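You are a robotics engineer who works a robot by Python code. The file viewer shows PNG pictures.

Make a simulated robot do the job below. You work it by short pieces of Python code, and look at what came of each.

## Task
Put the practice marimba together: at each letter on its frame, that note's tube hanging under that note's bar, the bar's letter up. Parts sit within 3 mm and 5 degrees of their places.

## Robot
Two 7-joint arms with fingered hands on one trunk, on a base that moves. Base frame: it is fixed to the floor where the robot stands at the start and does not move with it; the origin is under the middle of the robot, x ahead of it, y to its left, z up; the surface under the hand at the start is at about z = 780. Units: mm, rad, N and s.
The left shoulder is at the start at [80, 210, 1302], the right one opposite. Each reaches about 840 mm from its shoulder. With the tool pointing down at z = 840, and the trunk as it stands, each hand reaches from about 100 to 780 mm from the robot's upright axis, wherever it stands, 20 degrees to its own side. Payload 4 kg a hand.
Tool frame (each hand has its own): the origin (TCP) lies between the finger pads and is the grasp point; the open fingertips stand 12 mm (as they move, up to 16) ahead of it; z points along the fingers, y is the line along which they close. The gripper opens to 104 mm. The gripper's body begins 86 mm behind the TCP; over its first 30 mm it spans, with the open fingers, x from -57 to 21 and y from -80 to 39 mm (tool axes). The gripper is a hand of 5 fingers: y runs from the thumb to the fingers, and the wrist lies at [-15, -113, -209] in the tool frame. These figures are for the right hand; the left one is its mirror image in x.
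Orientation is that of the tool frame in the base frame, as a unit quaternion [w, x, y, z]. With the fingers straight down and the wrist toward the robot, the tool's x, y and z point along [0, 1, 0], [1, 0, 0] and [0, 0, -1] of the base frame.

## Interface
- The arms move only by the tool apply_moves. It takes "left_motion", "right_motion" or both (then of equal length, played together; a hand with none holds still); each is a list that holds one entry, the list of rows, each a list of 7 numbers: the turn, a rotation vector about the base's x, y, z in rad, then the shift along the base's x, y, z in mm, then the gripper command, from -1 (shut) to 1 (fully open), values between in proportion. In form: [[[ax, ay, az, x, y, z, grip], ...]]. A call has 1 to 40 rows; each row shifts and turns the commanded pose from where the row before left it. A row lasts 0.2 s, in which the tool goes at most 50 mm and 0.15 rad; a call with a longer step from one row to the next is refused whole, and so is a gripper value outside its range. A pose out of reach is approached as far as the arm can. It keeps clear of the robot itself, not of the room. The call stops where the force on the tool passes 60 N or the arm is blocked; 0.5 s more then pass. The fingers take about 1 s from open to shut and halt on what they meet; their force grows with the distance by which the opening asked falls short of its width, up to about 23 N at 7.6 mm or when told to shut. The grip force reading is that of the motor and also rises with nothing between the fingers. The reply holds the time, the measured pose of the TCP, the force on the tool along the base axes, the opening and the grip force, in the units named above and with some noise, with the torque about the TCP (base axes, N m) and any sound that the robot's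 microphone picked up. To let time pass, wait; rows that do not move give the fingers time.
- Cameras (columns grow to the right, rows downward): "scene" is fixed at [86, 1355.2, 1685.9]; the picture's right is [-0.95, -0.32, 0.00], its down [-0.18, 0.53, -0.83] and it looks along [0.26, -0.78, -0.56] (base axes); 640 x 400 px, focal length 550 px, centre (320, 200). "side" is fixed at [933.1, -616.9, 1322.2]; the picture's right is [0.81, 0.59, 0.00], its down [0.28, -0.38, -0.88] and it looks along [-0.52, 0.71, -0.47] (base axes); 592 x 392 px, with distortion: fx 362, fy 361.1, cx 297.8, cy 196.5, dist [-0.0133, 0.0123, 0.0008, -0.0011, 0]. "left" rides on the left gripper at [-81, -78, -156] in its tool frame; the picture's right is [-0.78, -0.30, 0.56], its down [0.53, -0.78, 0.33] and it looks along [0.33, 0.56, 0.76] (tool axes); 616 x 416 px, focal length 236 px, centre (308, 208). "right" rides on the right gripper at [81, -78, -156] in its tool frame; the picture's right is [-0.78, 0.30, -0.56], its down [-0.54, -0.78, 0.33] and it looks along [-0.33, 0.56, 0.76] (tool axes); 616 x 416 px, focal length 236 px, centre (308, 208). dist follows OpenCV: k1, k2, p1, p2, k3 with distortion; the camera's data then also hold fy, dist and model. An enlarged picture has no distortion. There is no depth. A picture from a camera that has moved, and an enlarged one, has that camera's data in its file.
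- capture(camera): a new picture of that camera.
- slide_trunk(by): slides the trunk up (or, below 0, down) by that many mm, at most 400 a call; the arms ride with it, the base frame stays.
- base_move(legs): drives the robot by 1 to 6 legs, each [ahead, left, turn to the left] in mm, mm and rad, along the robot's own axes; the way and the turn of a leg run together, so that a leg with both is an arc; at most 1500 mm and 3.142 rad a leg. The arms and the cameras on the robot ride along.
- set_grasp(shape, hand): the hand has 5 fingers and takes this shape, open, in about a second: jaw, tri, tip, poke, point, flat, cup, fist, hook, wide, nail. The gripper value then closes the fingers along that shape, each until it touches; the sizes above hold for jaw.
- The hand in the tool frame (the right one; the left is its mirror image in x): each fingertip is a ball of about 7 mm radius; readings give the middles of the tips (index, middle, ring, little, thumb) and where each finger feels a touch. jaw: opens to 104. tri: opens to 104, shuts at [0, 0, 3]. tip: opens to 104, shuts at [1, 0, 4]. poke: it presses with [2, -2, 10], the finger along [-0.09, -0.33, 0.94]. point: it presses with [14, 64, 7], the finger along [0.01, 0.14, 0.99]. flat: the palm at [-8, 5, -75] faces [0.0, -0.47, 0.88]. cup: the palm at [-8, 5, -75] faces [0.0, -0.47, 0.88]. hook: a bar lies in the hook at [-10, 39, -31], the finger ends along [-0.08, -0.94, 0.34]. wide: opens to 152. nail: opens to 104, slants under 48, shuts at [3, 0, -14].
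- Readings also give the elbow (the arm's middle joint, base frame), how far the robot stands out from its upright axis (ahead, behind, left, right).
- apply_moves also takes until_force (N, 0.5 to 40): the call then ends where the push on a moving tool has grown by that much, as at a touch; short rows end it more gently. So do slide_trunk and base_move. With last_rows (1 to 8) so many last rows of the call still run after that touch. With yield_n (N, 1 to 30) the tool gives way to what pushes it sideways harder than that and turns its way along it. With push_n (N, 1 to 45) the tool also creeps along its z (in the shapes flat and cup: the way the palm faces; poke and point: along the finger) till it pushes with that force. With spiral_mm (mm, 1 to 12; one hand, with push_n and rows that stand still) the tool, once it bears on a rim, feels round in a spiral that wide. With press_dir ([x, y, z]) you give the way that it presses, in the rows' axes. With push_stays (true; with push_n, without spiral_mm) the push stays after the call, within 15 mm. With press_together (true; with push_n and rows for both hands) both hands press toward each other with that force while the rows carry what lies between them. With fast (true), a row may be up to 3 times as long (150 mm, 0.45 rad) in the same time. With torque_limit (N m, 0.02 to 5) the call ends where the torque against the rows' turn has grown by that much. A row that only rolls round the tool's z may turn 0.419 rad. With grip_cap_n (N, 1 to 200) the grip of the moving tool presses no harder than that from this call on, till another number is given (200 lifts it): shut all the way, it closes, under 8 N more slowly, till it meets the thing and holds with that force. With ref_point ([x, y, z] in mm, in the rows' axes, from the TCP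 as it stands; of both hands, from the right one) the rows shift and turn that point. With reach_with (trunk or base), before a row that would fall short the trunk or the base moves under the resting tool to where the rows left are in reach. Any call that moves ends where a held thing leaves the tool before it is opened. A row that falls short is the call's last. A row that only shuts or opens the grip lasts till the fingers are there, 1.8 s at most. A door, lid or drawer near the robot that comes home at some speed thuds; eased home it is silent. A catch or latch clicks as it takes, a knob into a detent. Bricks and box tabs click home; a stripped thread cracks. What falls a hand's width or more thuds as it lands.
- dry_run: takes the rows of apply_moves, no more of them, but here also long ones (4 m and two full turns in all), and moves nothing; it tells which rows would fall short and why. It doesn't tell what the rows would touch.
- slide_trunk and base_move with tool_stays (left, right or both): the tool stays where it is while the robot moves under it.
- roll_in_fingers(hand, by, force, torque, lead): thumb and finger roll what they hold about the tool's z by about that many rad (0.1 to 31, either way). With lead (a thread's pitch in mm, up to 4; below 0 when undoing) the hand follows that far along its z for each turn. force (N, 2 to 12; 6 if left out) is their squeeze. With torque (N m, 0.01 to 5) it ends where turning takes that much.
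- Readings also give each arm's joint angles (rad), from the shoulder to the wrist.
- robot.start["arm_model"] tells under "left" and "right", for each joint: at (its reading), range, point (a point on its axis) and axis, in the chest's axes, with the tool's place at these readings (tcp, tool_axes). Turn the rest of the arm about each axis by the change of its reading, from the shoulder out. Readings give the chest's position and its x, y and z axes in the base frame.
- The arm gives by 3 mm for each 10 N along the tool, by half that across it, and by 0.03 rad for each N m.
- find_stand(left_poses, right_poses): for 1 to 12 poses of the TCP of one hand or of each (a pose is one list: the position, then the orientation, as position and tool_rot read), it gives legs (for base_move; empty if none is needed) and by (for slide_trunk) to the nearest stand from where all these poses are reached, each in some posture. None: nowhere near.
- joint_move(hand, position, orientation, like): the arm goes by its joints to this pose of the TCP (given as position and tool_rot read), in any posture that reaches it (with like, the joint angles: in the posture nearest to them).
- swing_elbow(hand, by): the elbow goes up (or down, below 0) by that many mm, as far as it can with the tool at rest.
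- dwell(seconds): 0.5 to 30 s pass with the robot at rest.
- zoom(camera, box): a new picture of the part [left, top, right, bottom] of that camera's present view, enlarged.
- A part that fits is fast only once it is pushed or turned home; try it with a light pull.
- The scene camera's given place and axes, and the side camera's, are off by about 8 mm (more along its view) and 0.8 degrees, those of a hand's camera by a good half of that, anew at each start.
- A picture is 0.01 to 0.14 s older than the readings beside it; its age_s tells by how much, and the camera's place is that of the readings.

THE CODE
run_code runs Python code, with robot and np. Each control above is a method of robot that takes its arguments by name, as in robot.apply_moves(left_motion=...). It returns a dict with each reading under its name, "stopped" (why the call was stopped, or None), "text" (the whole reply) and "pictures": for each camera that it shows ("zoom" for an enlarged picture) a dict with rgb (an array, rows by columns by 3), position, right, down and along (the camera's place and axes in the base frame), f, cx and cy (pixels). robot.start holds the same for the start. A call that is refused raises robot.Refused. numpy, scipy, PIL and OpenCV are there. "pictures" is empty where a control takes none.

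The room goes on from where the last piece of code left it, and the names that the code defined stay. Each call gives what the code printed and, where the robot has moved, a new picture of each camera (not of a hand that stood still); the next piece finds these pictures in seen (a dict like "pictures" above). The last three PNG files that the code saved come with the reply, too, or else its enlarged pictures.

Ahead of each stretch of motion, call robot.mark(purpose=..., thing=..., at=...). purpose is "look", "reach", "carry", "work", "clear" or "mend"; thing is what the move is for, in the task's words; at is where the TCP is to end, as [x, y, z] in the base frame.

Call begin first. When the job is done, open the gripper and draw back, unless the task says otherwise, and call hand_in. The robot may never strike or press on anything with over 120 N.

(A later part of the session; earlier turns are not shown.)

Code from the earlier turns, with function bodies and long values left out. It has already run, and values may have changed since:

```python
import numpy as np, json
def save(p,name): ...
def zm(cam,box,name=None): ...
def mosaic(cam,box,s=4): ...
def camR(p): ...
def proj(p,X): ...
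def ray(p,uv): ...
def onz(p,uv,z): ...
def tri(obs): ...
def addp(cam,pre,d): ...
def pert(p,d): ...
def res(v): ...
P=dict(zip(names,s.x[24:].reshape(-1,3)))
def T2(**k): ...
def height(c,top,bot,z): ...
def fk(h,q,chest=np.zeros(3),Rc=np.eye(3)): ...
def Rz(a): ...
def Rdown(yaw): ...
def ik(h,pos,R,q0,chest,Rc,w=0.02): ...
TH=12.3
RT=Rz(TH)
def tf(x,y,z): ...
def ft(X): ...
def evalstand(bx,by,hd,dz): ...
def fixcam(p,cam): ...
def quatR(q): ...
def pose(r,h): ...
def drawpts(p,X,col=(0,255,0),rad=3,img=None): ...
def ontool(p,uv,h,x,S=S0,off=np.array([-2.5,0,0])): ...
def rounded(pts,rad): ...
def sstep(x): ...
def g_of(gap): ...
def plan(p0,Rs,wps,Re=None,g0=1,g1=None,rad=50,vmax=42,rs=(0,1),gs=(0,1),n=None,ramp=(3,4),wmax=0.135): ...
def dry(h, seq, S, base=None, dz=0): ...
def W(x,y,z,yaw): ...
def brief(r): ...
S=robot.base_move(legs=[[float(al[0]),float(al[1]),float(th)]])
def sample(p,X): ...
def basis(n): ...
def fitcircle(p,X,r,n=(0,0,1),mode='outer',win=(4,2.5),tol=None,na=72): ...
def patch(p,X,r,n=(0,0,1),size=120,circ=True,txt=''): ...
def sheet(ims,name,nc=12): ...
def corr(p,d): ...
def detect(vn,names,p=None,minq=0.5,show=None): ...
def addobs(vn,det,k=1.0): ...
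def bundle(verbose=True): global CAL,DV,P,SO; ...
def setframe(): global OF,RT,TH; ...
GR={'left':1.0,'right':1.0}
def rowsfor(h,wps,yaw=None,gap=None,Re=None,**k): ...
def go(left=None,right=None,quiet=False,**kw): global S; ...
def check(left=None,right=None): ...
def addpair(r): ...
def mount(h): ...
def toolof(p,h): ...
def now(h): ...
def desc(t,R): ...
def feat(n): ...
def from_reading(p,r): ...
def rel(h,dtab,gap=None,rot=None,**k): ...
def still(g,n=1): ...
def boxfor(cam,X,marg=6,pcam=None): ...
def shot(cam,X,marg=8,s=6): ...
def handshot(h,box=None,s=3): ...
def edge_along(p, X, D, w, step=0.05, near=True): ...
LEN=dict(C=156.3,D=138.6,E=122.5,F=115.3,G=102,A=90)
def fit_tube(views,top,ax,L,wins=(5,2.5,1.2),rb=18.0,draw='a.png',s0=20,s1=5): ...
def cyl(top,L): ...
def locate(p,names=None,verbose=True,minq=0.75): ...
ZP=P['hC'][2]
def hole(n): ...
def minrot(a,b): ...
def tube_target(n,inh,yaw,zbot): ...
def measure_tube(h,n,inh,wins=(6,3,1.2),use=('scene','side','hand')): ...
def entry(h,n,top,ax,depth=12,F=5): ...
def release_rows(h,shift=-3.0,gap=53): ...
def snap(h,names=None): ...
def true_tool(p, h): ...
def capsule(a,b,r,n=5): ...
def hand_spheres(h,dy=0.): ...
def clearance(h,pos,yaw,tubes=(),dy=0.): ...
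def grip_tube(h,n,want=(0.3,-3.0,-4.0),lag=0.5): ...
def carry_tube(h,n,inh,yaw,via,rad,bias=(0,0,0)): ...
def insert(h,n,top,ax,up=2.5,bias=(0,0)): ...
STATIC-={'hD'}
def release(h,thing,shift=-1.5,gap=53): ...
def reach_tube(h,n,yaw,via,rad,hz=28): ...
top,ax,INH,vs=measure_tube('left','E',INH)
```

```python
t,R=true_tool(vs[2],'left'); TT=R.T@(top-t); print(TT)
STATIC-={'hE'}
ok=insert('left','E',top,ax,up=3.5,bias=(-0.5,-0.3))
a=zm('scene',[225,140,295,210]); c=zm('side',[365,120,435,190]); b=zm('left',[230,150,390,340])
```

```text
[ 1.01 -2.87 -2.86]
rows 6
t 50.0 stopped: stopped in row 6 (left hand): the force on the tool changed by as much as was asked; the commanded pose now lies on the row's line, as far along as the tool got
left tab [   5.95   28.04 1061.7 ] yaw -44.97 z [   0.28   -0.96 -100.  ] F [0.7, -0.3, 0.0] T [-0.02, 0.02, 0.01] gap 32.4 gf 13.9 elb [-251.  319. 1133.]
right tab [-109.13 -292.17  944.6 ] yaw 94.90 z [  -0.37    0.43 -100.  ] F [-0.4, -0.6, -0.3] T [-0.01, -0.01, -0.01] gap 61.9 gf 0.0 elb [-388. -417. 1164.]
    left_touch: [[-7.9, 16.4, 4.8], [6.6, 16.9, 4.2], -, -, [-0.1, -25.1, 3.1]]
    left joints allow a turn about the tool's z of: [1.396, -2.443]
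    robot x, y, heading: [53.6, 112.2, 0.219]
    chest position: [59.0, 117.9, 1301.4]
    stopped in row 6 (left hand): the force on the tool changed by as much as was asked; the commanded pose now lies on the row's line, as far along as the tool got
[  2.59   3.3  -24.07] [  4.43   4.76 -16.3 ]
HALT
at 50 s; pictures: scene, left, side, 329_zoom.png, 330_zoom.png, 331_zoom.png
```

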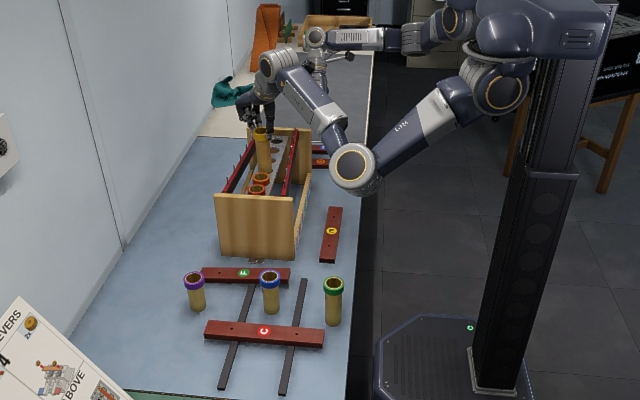

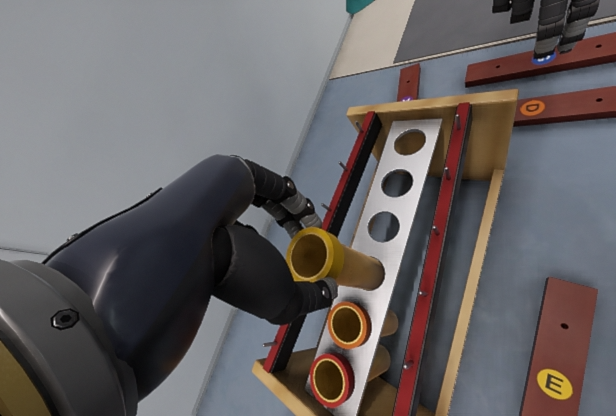

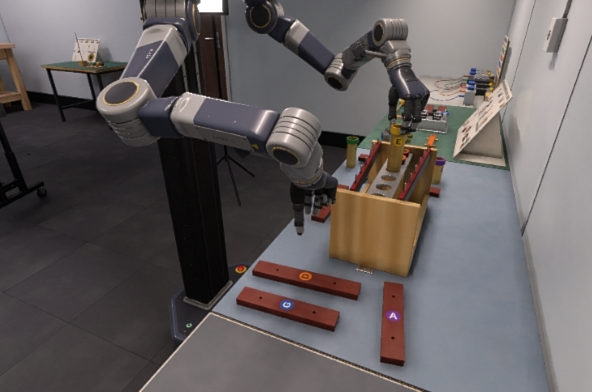

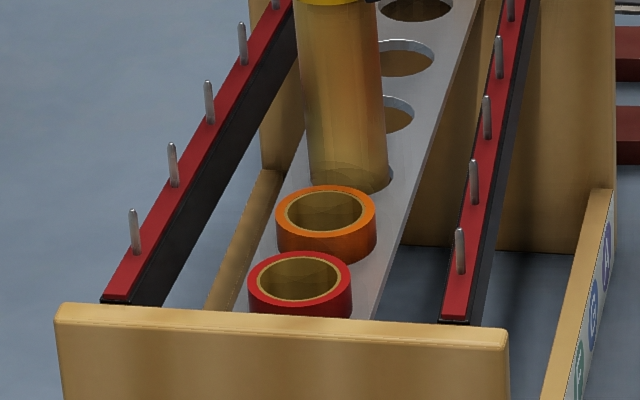

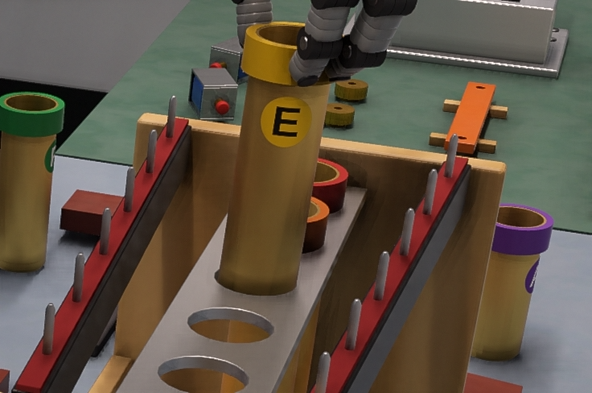

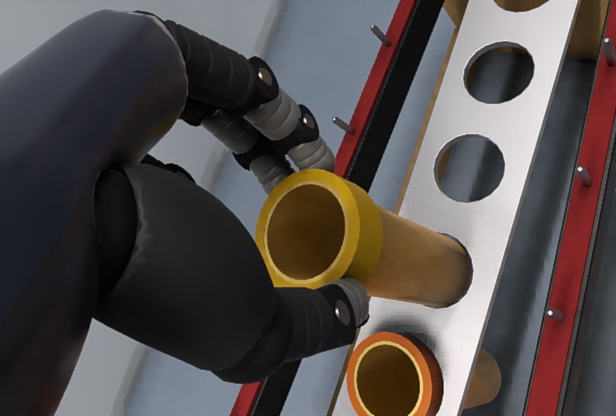

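```python
top,ax,INH,vs=measure_tube('left','E',INH,wins=(4,2,1.2))
print(robot.dry_run(left_motion=[[[0,0,0,0,0,0,GR['left']]]])['text'])
t,R=pose(S,'left');print(np.array(S['left_fingertips'])@R.T+t)
```

```text
locate left shift [-1.08 -1.14 -0.46] rot [0.13 0.19 0.01] {'Dm': 0.1, 'E1': 0.1, 'Gf': 0.3, 'hA': 0.1, 'hG': 0.1, 'Dn': 0.1, 'Gn': 0.4, 'A1': 0.4, 'hF': 0.1, 'Em': 0.1}
tube fit: r 17.91 inliers [86, 86, 69] circles [('scene', np.float64(0.22)), ('left', np.float64(0.02))]
top [   2.97   30.59 1063.63] bottom [  0.7   28.1  941.17] axis [ -1.85  -2.03 -99.96] hole [ -0.    27.92 946.63] in tool [-0.31 -3.89 -1.96] [-2.27 -0.75 99.97]
every row is in reach
left fingertips at the last pose, as now bent (base frame): [[632.0, 213.0, 1059.0], [642.0, 226.0, 1059.0], [630.0, 255.0, 1128.0], [635.0, 265.0, 1133.0], [594.0, 246.0, 1059.0]]
[[ 632.16  212.1  1057.32]
 [ 641.47  226.91 1057.84]
 [ 629.68  254.75 1126.94]
 [ 634.91  265.08 1131.78]
 [ 593.74  246.56 1059.24]]
at 50 s; pictures: scene, side, a.png
```

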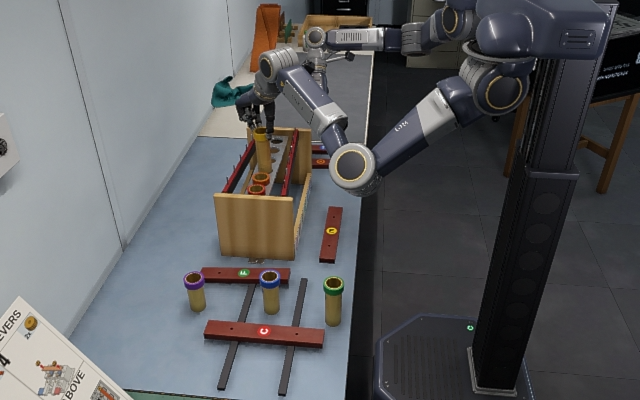

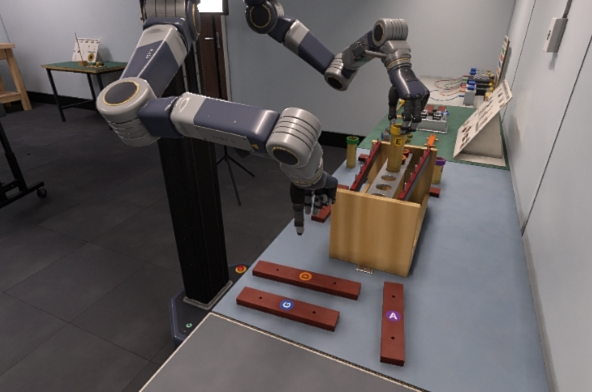

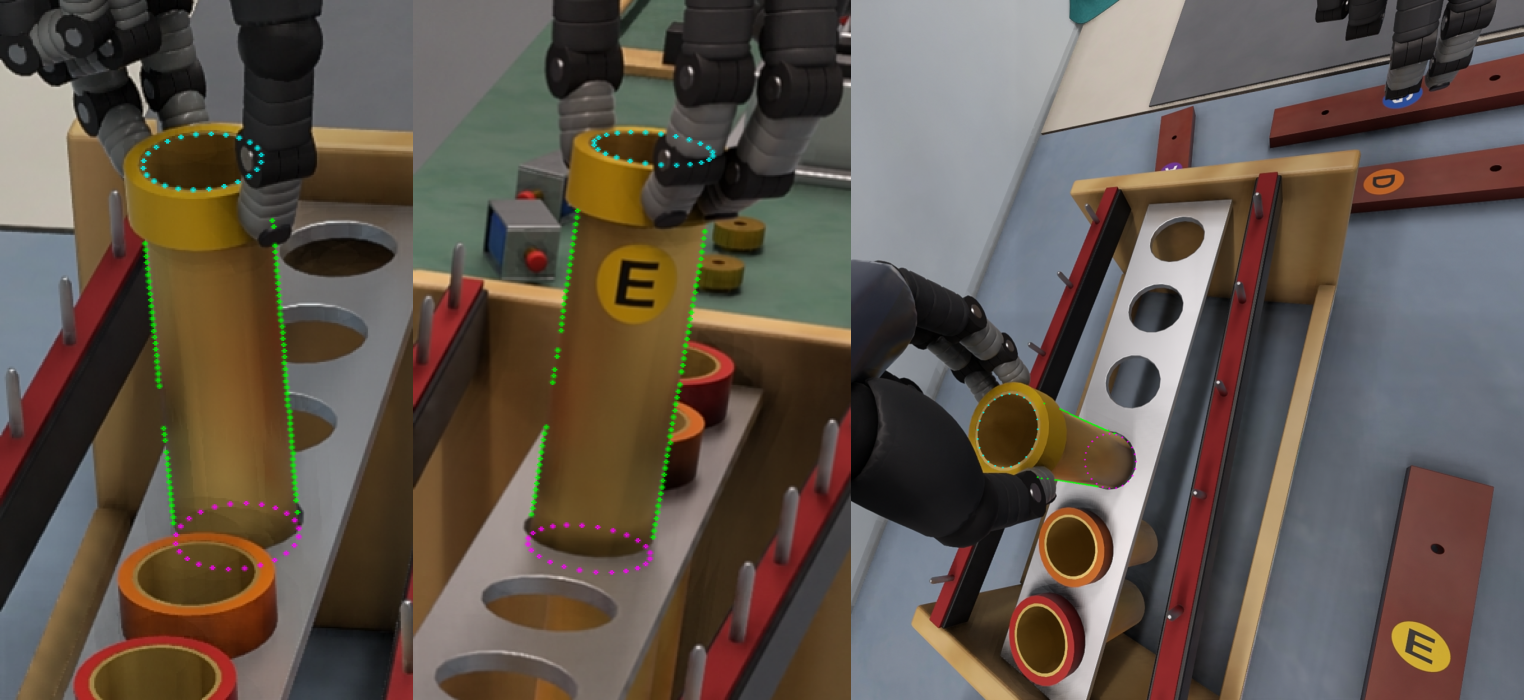

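```python
def lag(h):
    d=robot.dry_run(**{h+'_motion':[[[0,0,0,0,0,0,GR[h]]]]}); k=[k for k in d if 'fingertips' in k][0]
    t,R=pose(S,h); return RT.T@((np.array(S[h+'_fingertips'])@R.T+t)-np.array(d[k]))[[0,1,4]].mean(0)   # reading minus command
print(lag('left'))
d=np.r_[ft(hole('E'))[:2],ZP+16+3.0]-ft(top)+0.7*lag('left'); print(d)
robot.mark(purpose='carry',thing='tube E',at=[round(hole('E')[0]),round(hole('E')[1]),962])
go(left=rel('left',d,vmax=22,ramp=(3,4)))
t,R=pose(S,'left'); print(ft(t+R@INH[0]))
if np.linalg.norm(S['left_force'])<8 and not S['stopped']:
    release('left','tube E',shift=-3)
    reach_tube('left','F',-30,[1050,1030],[50,70])
```

```text
[-0.16  0.23 -0.87]
[ -3.09  -2.5  -98.6 ]
rows 8
t 51.9 stopped: None
left tab [  5.13  24.33 964.1 ] yaw -44.97 z [   0.28   -0.96 -100.  ] F [-0.9, -0.3, 0.5] T [0.0, -0.02, 0.01] gap 32.2 gf 14.6 elb [-285.  315. 1089.]
right tab [-109.87 -291.81  946.1 ] yaw 94.90 z [  -0.37    0.43 -100.  ] F [1.0, 0.3, 1.3] T [0.01, 0.01, 0.01] gap 61.9 gf 0.1 elb [-388. -417. 1164.]
    left_touch: [[-7.7, 15.4, 3.8], [6.6, 16.6, 4.0], -, -, [-0.1, -25.0, 3.5]]
    left joints allow a turn about the tool's z of: [1.396, -2.269]
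    robot x, y, heading: [53.6, 112.2, 0.219]
    chest position: [57.5, 116.5, 1302.1]
[  2.15  26.88 966.03]
rows 3
t 53.6 stopped: None
left tab [  1.66  27.14 964.2 ] yaw -44.97 z [   0.28   -0.96 -100.  ] F [0.2, -0.4, -0.5] T [0.0, -0.03, 0.01] gap 53.1 gf 0.1 elb [-285.  321. 1092.]
right tab [-109.87 -291.81  946.  ] yaw 94.90 z [  -0.37    0.43 -100.  ] F [-0.2, -0.5, 0.2] T [0.01, 0.03, -0.01] gap 61.9 gf 0.2 elb [-388. -417. 1164.]
    left joints allow a turn about the tool's z of: [1.396, -2.269]
    robot x, y, heading: [53.6, 112.2, 0.219]
    chest position: [57.6, 116.6, 1302.6]
rows 17
t 58.0 stopped: None
left tab [-211.11  378.72  924.9 ] yaw -29.86 z [  -0.08    0.18 -100.  ] F [0.4, 0.5, 0.1] T [-0.01, 0.02, 0.03] gap 67.0 gf 0.0 elb [-506.  270. 1006.]
right tab [-109.12 -292.59  945.3 ] yaw 94.90 z [  -0.39    0.23 -100.  ] F [0.3, 1.1, -0.4] T [0.04, -0.01, -0.02] gap 61.9 gf 0.0 elb [-389. -417. 1163.]
    left joints allow a turn about the tool's z of: [3.142, -1.92]
    robot x, y, heading: [53.6, 112.2, 0.219]
    chest position: [56.7, 116.4, 1303.4]
at 58 s; pictures: scene, left, side
```

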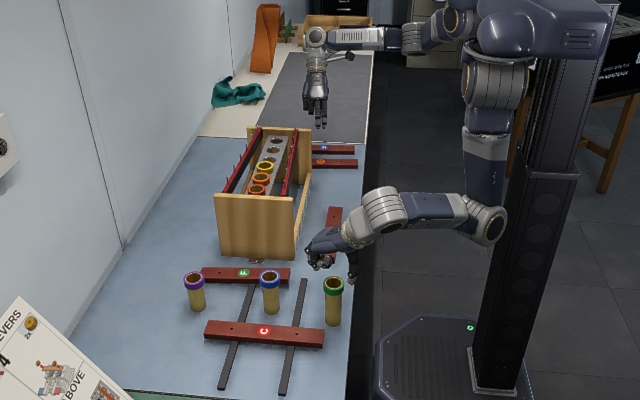

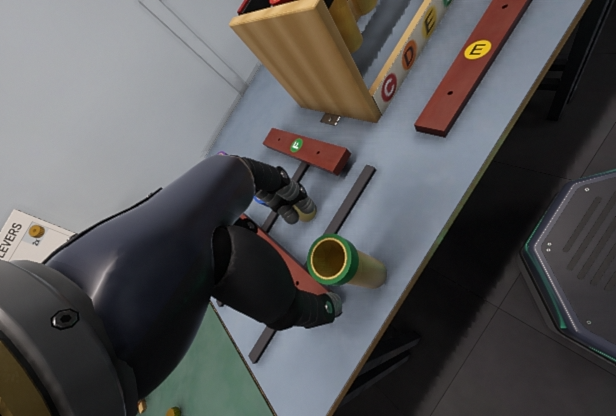

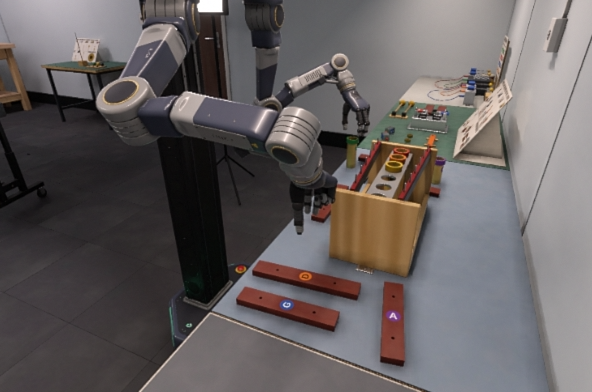

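```python
def rowsfor(h,wps,yaw=None,gap=None,Re=None,**k):
    p0,Rs=pose(S,h); p0=p0-RT@lag(h)
    if yaw is not None: Re=Rdown(TH+yaw)
    return plan(p0,Rs,[tf(*w) for w in wps],Re,GR[h],None if gap is None else g_of(gap),**k)
def grip_tube(h,n,want=(0.3,-2.5,-3.5)):
    hv=snap(h); t,R=true_tool(hv,h); 
    f=fitcircle(hv,P['t'+n],16.4,mode='inner',win=(4,1.5)); print('tube moved',RT.T@(f['X']-P['t'+n]),'in tool',R.T@(f['X']-t))
    d=RT.T@(f['X']-R@np.array(want)-t)+0.6*lag(h); print('d',d,'lag',lag(h))
    robot.mark(purpose='reach',thing='tube '+n,at=(t+RT@d).round().tolist())
    go(**{h:np.vstack([rel(h,d,vmax=14,ramp=(1,2)),still(-1)])},grip_cap_n=14)
    print(S[h+'_fingertips']); STATIC.discard('t'+n)
    t,R=pose(S,h); return (R.T@(f['X']-t),R.T@np.array([0,0,-1.]))
INH=grip_tube('left','F')
top,ax,INH,vs=measure_tube('left','F',INH)
assert abs(INH[0][2]+3.5)<3 and S['left_grasp_force']>10
def swung(inh): a=inh[1]+np.array([-0.013,-0.006,0]); return (inh[0],a/np.linalg.norm(a))
INH=swung(INH)
carry_tube('left','F',INH,-48,[1030,(-135,200,1135),1138],[70,60,50],bias=(0.8,0.3,0))
top,ax,INH,vs=measure_tube('left','F',INH); print('lag',lag('left'))
```

```text
locate left shift [-0.51  0.04  1.88] rot [-0.06  0.02 -0.08] {'E1': 0.2, 'Ff': 0.3, 'Cn': 0.3, 'Fn': 0.2, 'E0': 0.6, 'Fm': 0.1, 'tF': 0.3, 'Em': 0.3}
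tube moved [-0.01  0.04  0.  ] in tool [ 1.5   0.79 30.58]
d [  2.41  -0.34 -33.42] lag [-1.66  0.39  1.11]
rows 5
t 61.0 stopped: None
left tab [-206.36  379.82  891.2 ] yaw -29.86 z [  -0.08    0.18 -100.  ] F [0.4, 0.2, 0.2] T [-0.01, -0.01, 0.01] gap 34.8 gf 13.7 elb [-503.  252. 1003.]
right tab [-109.05 -292.71  945.3 ] yaw 94.90 z [  -0.39    0.23 -100.  ] F [0.2, 0.1, 0.0] T [-0.01, -0.01, -0.02] gap 61.9 gf 0.1 elb [-389. -417. 1163.]
    left_touch: [[-8.4, 18.6, 4.6], [6.5, 18.0, 4.0], -, -, [-0.7, -24.2, 3.5]]
    left joints allow a turn about the tool's z of: [2.967, -2.094]
    robot x, y, heading: [53.6, 112.2, 0.219]
    chest position: [56.7, 116.4, 1303.4]
[[-8.2, 21.6, 4.2], [8.8, 22.4, 4.1], [25.0, -7.2, -59.8], [35.4, -7.9, -66.1], [-0.1, -28.8, 2.9]]
locate left shift [-1.06 -0.78  0.58] rot [-0.1   0.05 -0.14] {'Ff': 0.4, 'Fn': 0.4, 'E0': 0.3, 'Fm': 0.3, 'Em': 0.2}
tube fit: r 17.92 inliers [82, 83, 73] circles [('scene', np.float64(0.15)), ('side', np.float64(0.46)), ('left', np.float64(0.04))]
top [-209.58  378.5   896.76] bottom [-210.67  379.41  781.46] axis [ -0.94   0.79 -99.99] hole [ -0.   -27.93 946.63] in tool [-2.75 -2.15 -5.56] [ 0.09 -1.05 99.99]
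target [   4.39  -27.41 1069.45]
rows 20
t 65.7 stopped: None
left tab [   5.13  -27.59 1069.4 ] yaw -47.95 z [  2.19  -0.46 -99.98] F [-0.2, 0.1, -0.3] T [-0.02, -0.01, 0.0] gap 33.6 gf 14.0 elb [-232.  289. 1156.]
right tab [-109.59 -292.38  945.  ] yaw 94.90 z [  -0.37    0.43 -100.  ] F [0.2, 0.5, 0.5] T [0.04, 0.01, 0.0] gap 61.9 gf 0.1 elb [-387. -414. 1163.]
    left_touch: [[-7.8, 17.7, 4.0], [8.0, 17.9, 4.5], -, -, [-2.2, -22.9, 3.7]]
    left joints allow a turn about the tool's z of: [1.222, -2.269]
    robot x, y, heading: [53.6, 112.2, 0.219]
    chest position: [59.2, 116.5, 1303.6]
locate left shift [-0.43 -0.06  0.15] rot [ 0.08  0.08 -0.13] {'Dm': 0.1, 'E1': 0.2, 'Am': 0.2, 'Gf': 0.2, 'hA': 0.2, 'hG': 0.1, 'Dn': 0.2, 'Gn': 0.3, 'A1': 0.1}
tube fit: r 17.92 inliers [85, 80, 69] circles [('scene', np.float64(0.06)), ('left', np.float64(0.14))]
top [   2.05  -27.17 1073.89] bottom [  4.99 -25.53 958.64] axis [  2.55   1.42 -99.96] hole [ -0.   -27.93 946.63] in tool [-1.94 -2.3  -4.56] [ 1.52 -1.15 99.98]
lag [0.8  0.27 0.32]
at 66 s; pictures: scene, left, side, a.png
```

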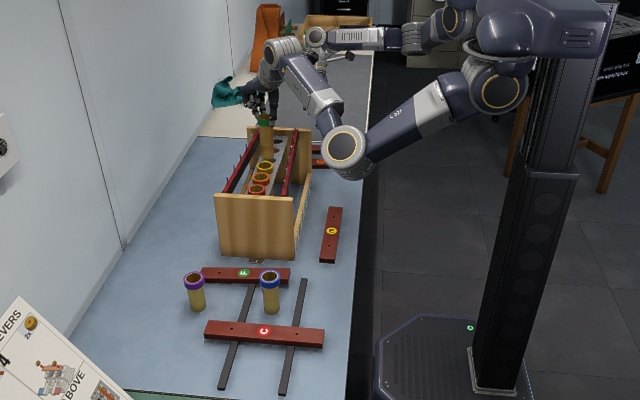

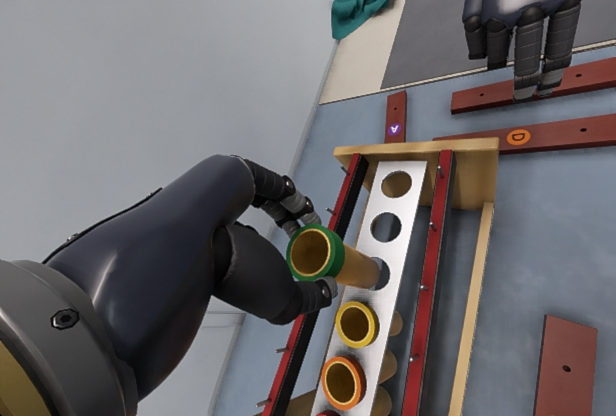

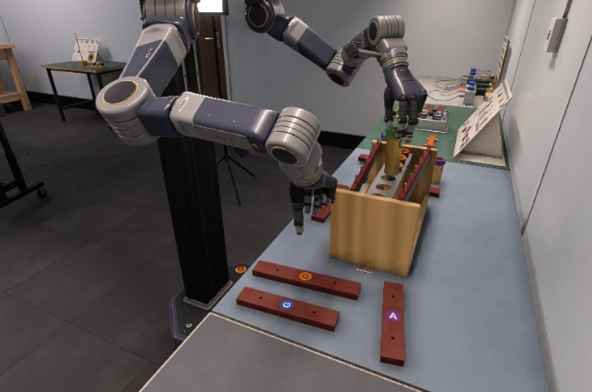

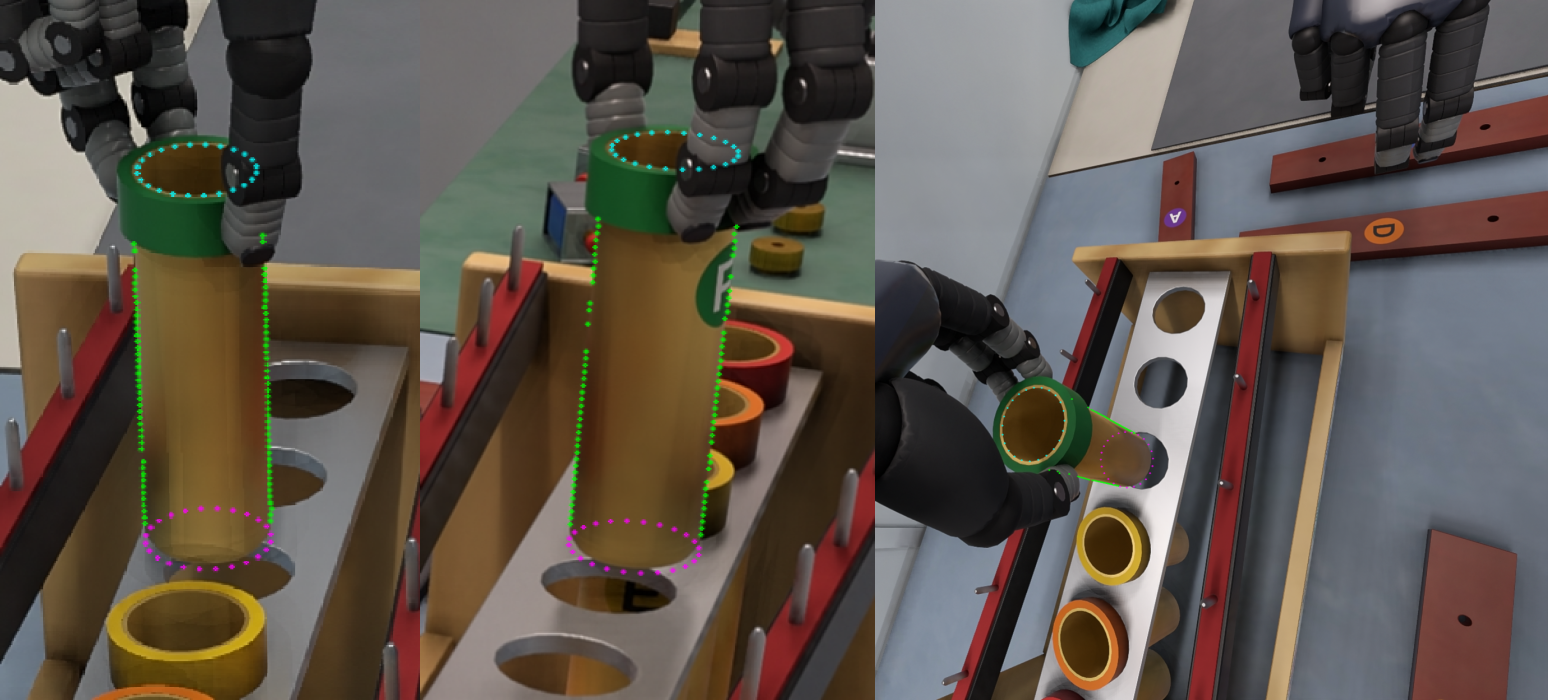

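```python
def insert(h,n,top,ax,up=3.0):
    lg=lag(h)*0.7; b=RT@np.r_[lg[:2],0]
    cmd,got=entry(h,n,top-b,ax,F=6); print(cmd,got)
    hv=snap(h); t,R=true_tool(hv,h)
    f=fitcircle(hv,t+R@TT,16.4,mode='inner',win=(3,1.5)); print('top now',ft(f['X']),'bottom depth',ZP-(f['X'][2]-LEN[n]))
    if ZP-(f['X'][2]-LEN[n])<5 or np.linalg.norm(S[h+'_force'])>5: print('HALT'); return False
    d=np.r_[ft(hole(n))[:2],ZP+16+up]-ft(f['X'])+0.7*lag(h); print(d)
    go(**{h:rel(h,d,vmax=22,ramp=(2,4))}); return True
t,R=true_tool(vs[2],'left'); TT=R.T@(top-t); print(TT)
STATIC-={'hF'}
ok=insert('left','F',top,ax)
if ok and np.linalg.norm(S['left_force'])<8 and not S['stopped']:
    c=zm('side',[365,120,435,190])
    release('left','tube F',shift=-2)
    reach_tube('left','G',-40,[1050,1035],[50,60])
```

```text
[-1.39 -1.96 -4.55]
rows 6
t 67.6 stopped: stopped in row 6 (left hand): the force on the tool changed by as much as was asked; the commanded pose now lies on the row's line, as far along as the tool got
left tab [   0.81  -30.02 1053.1 ] yaw -47.95 z [  2.19  -0.46 -99.98] F [0.1, 0.3, 1.0] T [0.01, -0.03, -0.01] gap 34.7 gf 14.0 elb [-237.  288. 1144.]
right tab [-109.33 -292.13  944.9 ] yaw 94.90 z [  -0.37    0.43 -100.  ] F [-0.6, 0.6, -0.5] T [-0.01, -0.03, 0.02] gap 61.9 gf 0.0 elb [-387. -414. 1163.]
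    left_touch: [[-8.3, 18.5, 4.0], [7.7, 17.6, 4.1], -, -, [-1.2, -23.7, 3.0]]
    left joints allow a turn about the tool's z of: [1.396, -2.269]
    robot x, y, heading: [53.6, 112.2, 0.219]
    chest position: [59.3, 116.6, 1303.5]
    stopped in row 6 (left hand): the force on the tool changed by as much as was asked; the commanded pose now lies on the row's line, as far along as the tool got
[ -4.13  -2.04 -24.01] [ -4.32  -2.42 -16.3 ]
locate left shift [-1.05 -0.46  0.43] rot [ 0.07  0.09 -0.15] {'Dm': 0.1, 'E1': 0.2, 'Am': 0.3, 'Gf': 0.2, 'hA': 0.2, 'hG': 0.1, 'Dn': 0.3, 'Gn': 0.4, 'A1': 0.1}
top now [  -1.92  -30.   1057.85] bottom depth 4.089273174475011
HALT
at 68 s; pictures: scene, left, side, 420_zoom.png, 421_zoom.png, 422_zoom.png
```

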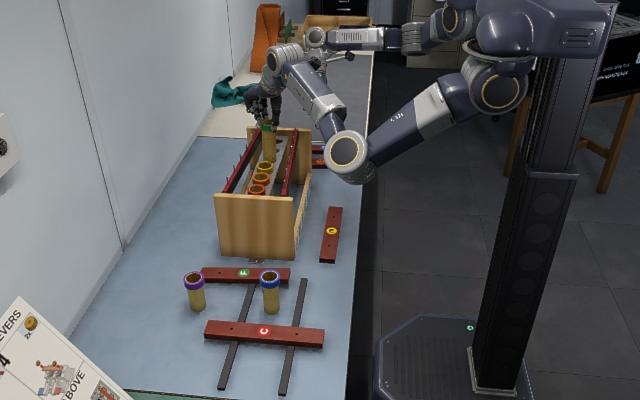

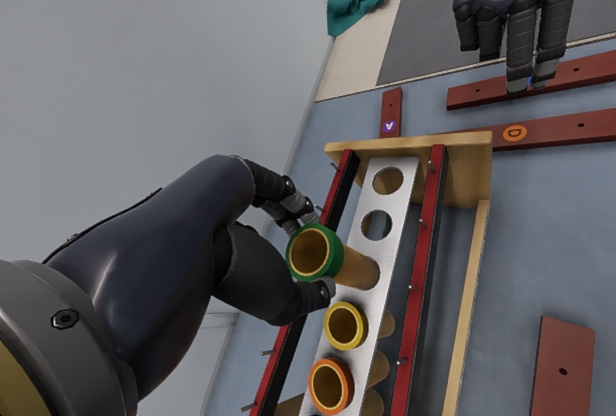

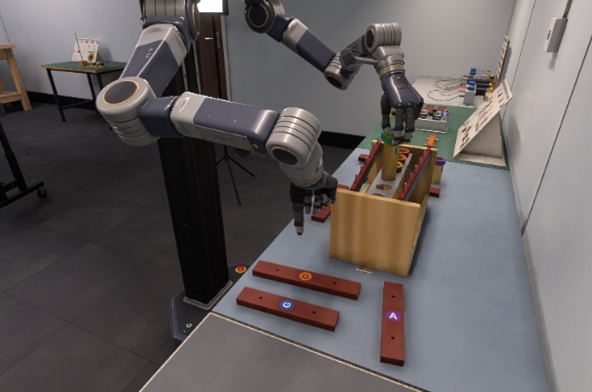

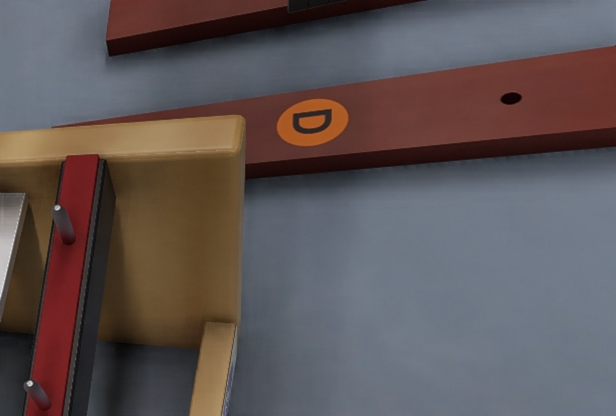

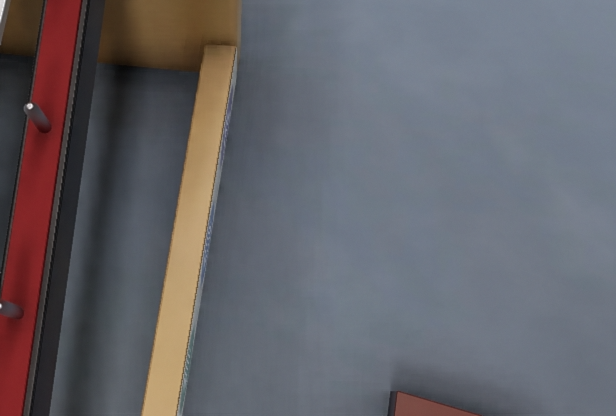

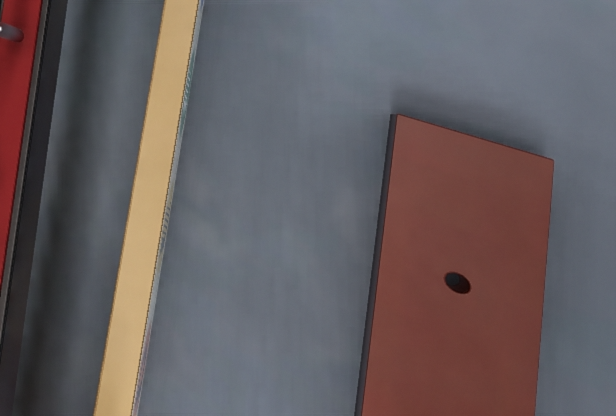

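```python
top,ax,INH,vs=measure_tube('left','F',INH,wins=(4,2,1.2)); print(lag('left'))
a=zm('scene',[245,150,290,195]); c=zm('side',[370,150,415,195]); b=zm('left',[330,235,410,310])
for i,p in enumerate([a,c,b]): save(p,'z%d.png'%i)
```

```text
locate left shift [-1.06 -0.47  0.44] rot [ 0.07  0.09 -0.15] {'Dm': 0.1, 'E1': 0.3, 'Am': 0.3, 'Gf': 0.2, 'hA': 0.2, 'hG': 0.1, 'Dn': 0.3, 'Gn': 0.4, 'A1': 0.1}
tube fit: r 17.92 inliers [83, 80, 60] circles [('scene', np.float64(0.16)), ('left', np.float64(0.1))]
top [  -2.42  -29.92 1058.46] bottom [ -0.8  -27.43 943.19] axis [  1.4    2.16 -99.97] hole [ -0.   -27.93 946.63] in tool [-2.26 -2.14 -5.43] [ 1.17 -2.47 99.96]
[0.71 0.13 1.79]
at 68 s; pictures: scene, side, z0.png, z1.png, z2.png
```

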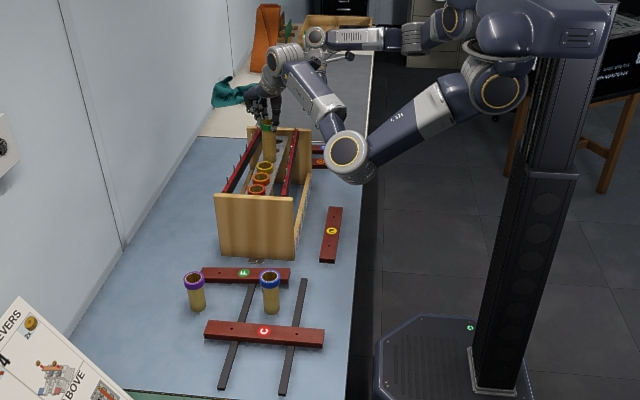

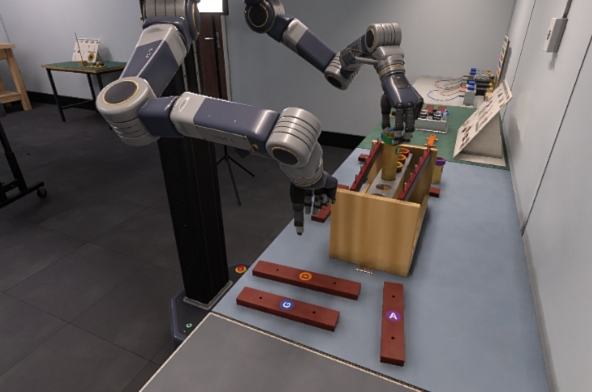

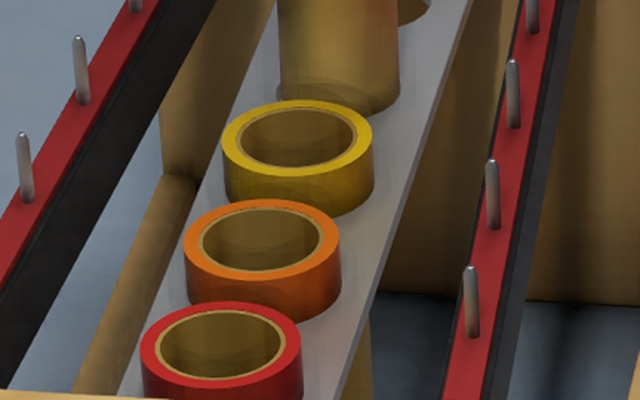

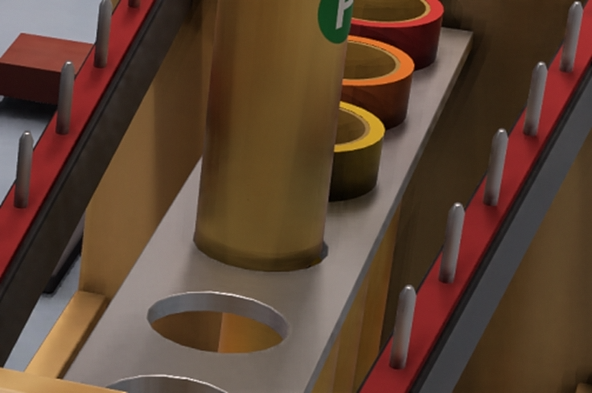

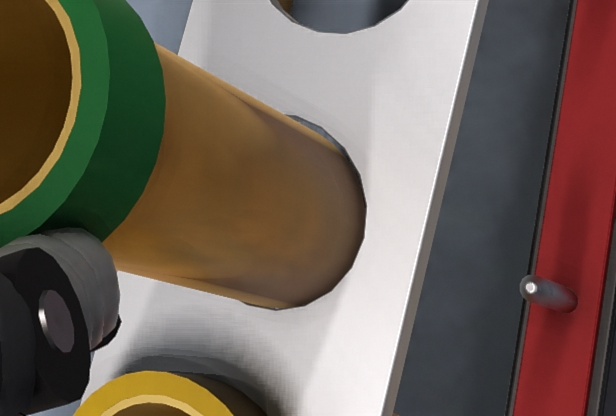

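```python
pts=np.array([[0,0,0],[1.3,-0.6,0.3],[1.7,-0.6,-3],[1.8,-0.5,-7.5],[1.9,-0.4,-12]])
rows=np.c_[np.zeros((4,3)),np.diff(pts,axis=0)@RT.T,np.full(4,GR['left'])]
go(left=rows,until_force=7)
hv=snap('left'); t,R=true_tool(hv,'left')
f=fitcircle(hv,t+R@TT,16.4,mode='inner',win=(3,1.5)); print('top now',ft(f['X']),'bottom depth',ZP-(f['X'][2]-LEN['F']))
if not S['stopped']:
    d=np.r_[ft(hole('F'))[:2],ZP+16+3]-ft(f['X'])+0.7*lag('left'); print(d)
    go(left=rel('left',d,vmax=22,ramp=(2,4)))
c=zm('side',[365,120,435,190]); save(c,'z0.png')
```

```text
rows 4
t 68.9 stopped: stopped in row 4 (left hand): the force on the tool changed by as much as was asked; the commanded pose now lies on the row's line, as far along as the tool got
left tab [   1.35  -29.42 1053.1 ] yaw -47.95 z [  2.19  -0.46 -99.98] F [0.6, -0.2, 0.9] T [-0.03, 0.0, 0.0] gap 34.1 gf 14.4 elb [-238.  285. 1145.]
right tab [-109.23 -292.15  944.9 ] yaw 94.90 z [  -0.37    0.43 -100.  ] F [0.0, 0.7, 1.4] T [0.0, -0.02, 0.0] gap 61.9 gf 0.0 elb [-387. -414. 1163.]
    left_touch: [[-7.8, 18.1, 4.3], [8.8, 17.1, 4.3], -, -, [-0.3, -24.2, 3.2]]
    left joints allow a turn about the tool's z of: [1.222, -2.269]
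    robot x, y, heading: [53.6, 112.2, 0.219]
    chest position: [59.4, 116.6, 1303.5]
    stopped in row 4 (left hand): the force on the tool changed by as much as was asked; the commanded pose now lies on the row's line, as far along as the tool got
locate left shift [-0.23 -1.46 -0.12] rot [ 0.06  0.09 -0.13] {'Dm': 0.1, 'E1': 0.2, 'Am': 0.4, 'Gf': 0.2, 'hA': 0.2, 'hG': 0.1, 'Dn': 0.3, 'Gn': 0.4, 'A1': 0.1}
top now [   0.02  -30.   1057.29] bottom depth 4.644234037512888
at 69 s; pictures: scene, side, z0.png
```

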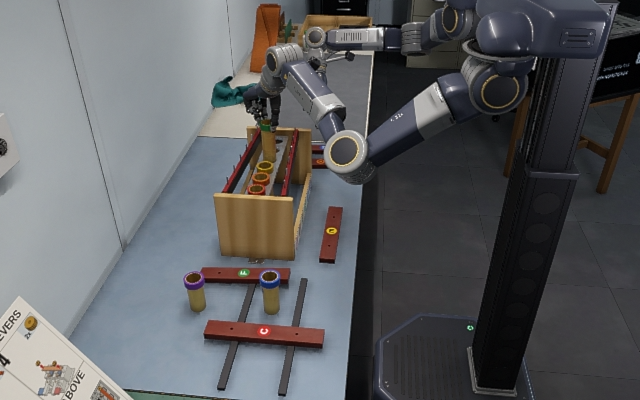

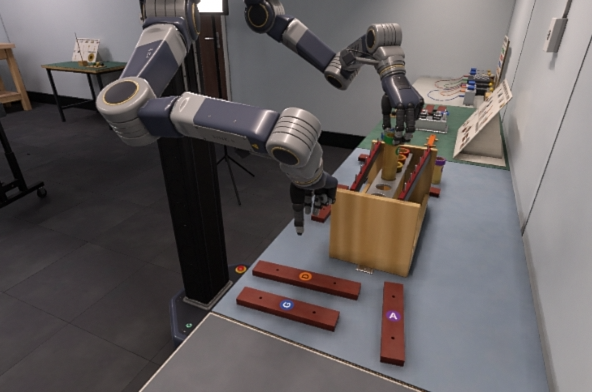

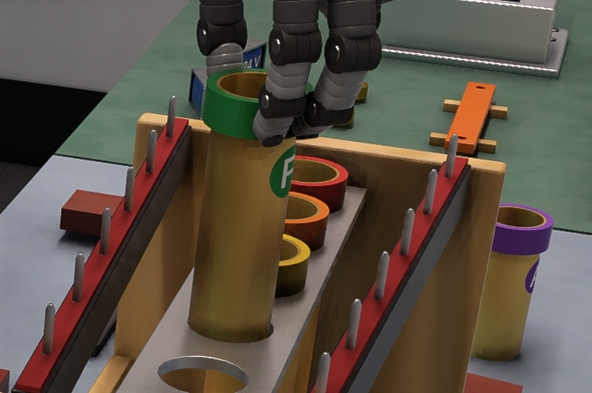

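```python
top,ax,INH,vs=measure_tube('left','F',INH,wins=(4,2,1.2)); print(lag('left'))
a=zm('scene',[252,152,282,172]); c=zm('side',[375,162,405,184]); b=zm('left',[335,240,400,305])
for i,p in enumerate([a,c,b]): save(p,'z%d.png'%i)
```

```text
locate left shift [-0.23 -1.47 -0.13] rot [ 0.06  0.1  -0.13] {'Dm': 0.1, 'E1': 0.2, 'Am': 0.4, 'Gf': 0.2, 'hA': 0.2, 'hG': 0.1, 'Dn': 0.3, 'Gn': 0.4, 'A1': 0.1}
tube fit: r 17.91 inliers [85, 76, 63] circles [('scene', np.float64(0.08)), ('left', np.float64(0.01))]
top [  -0.72  -30.01 1058.25] bottom [ -0.9  -27.41 942.98] axis [ -0.15   2.26 -99.97] hole [ -0.   -27.93 946.63] in tool [-1.87 -0.86 -5.19] [ 0.08 -3.58 99.94]
[-0.48  0.96  1.4 ]
at 69 s; pictures: scene, side, z0.png, z1.png, z2.png
```

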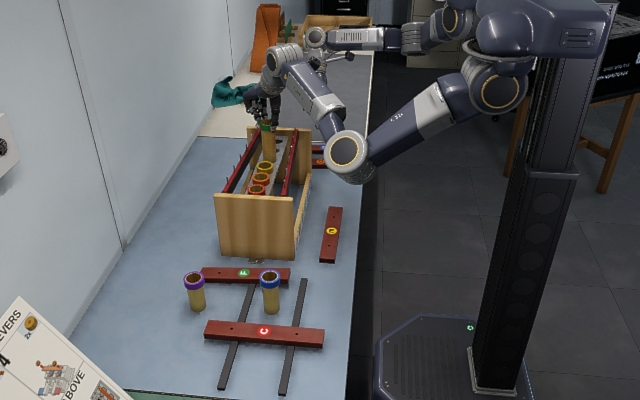

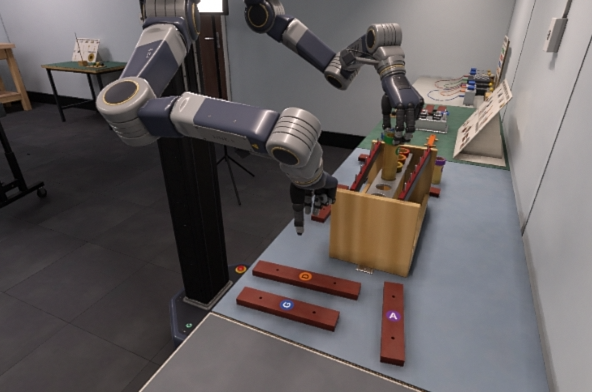

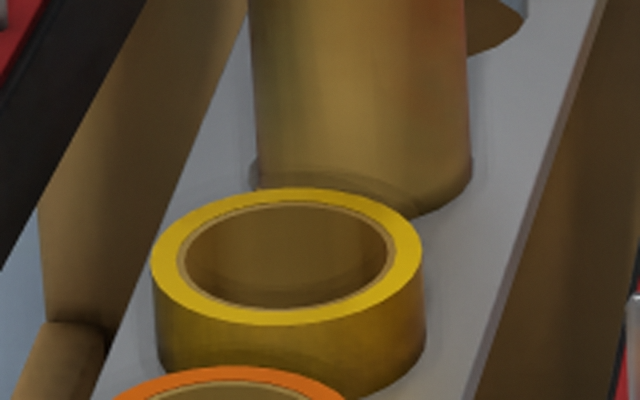

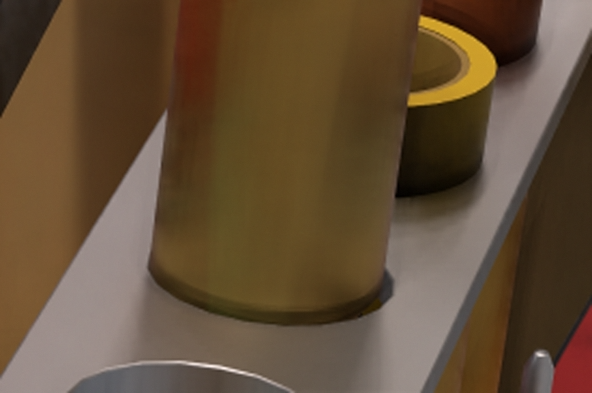

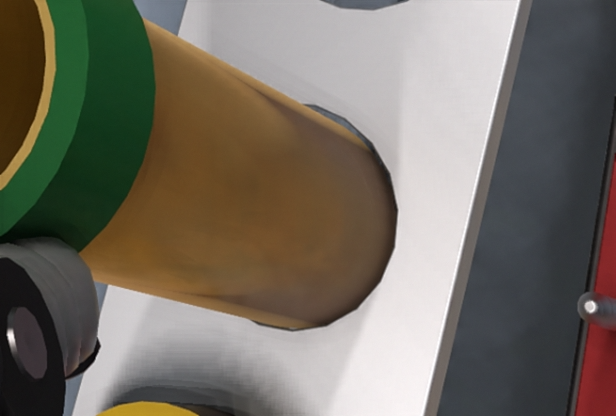

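```python
robot.mark(purpose='mend',thing='tube F',at=(pose(S,'left')[0]+[0,0,3]).round().tolist())
go(left=np.array([[0,0,0,0,0,4.0,GR['left']]]))
top,ax,INH,vs=measure_tube('left','F',INH,wins=(4,2,1.2)); print(lag('left'))
```

```text
rows 1
t 69.6 stopped: None
left tab [   2.48  -28.03 1055.7 ] yaw -47.95 z [  2.19  -0.46 -99.98] F [0.3, 0.1, -0.5] T [0.03, -0.01, -0.02] gap 34.0 gf 14.1 elb [-237.  288. 1145.]
right tab [-109.45 -292.21  945.1 ] yaw 94.90 z [  -0.37    0.43 -100.  ] F [-0.9, -0.4, -0.3] T [0.0, -0.03, 0.0] gap 61.9 gf 0.0 elb [-387. -414. 1163.]
    left_touch: [[-7.6, 18.4, 4.1], [7.6, 16.8, 4.3], -, -, [0.0, -23.9, 3.3]]
    left joints allow a turn about the tool's z of: [1.222, -2.269]
    robot x, y, heading: [53.6, 112.2, 0.219]
    chest position: [59.3, 116.7, 1303.6]
locate left shift [-1.31 -1.25  0.26] rot [ 0.07  0.08 -0.12] {'Dm': 0.1, 'E1': 0.3, 'Am': 0.3, 'Gf': 0.0, 'hA': 0.3, 'hG': 0.2, 'Dn': 0.3, 'Gn': 0.4, 'A1': 0.0}
tube fit: r 17.92 inliers [82, 80, 74] circles [('scene', np.float64(0.07)), ('left', np.float64(0.12))]
top [  -0.77  -28.19 1061.03] bottom [ -0.03 -25.21 945.78] axis [  0.64   2.59 -99.96] hole [ -0.   -27.93 946.63] in tool [-2.44 -1.96 -5.4 ] [ 0.89 -3.3  99.94]
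[ 0.65  2.35 -0.  ]
at 70 s; pictures: scene, left, side, a.png
```

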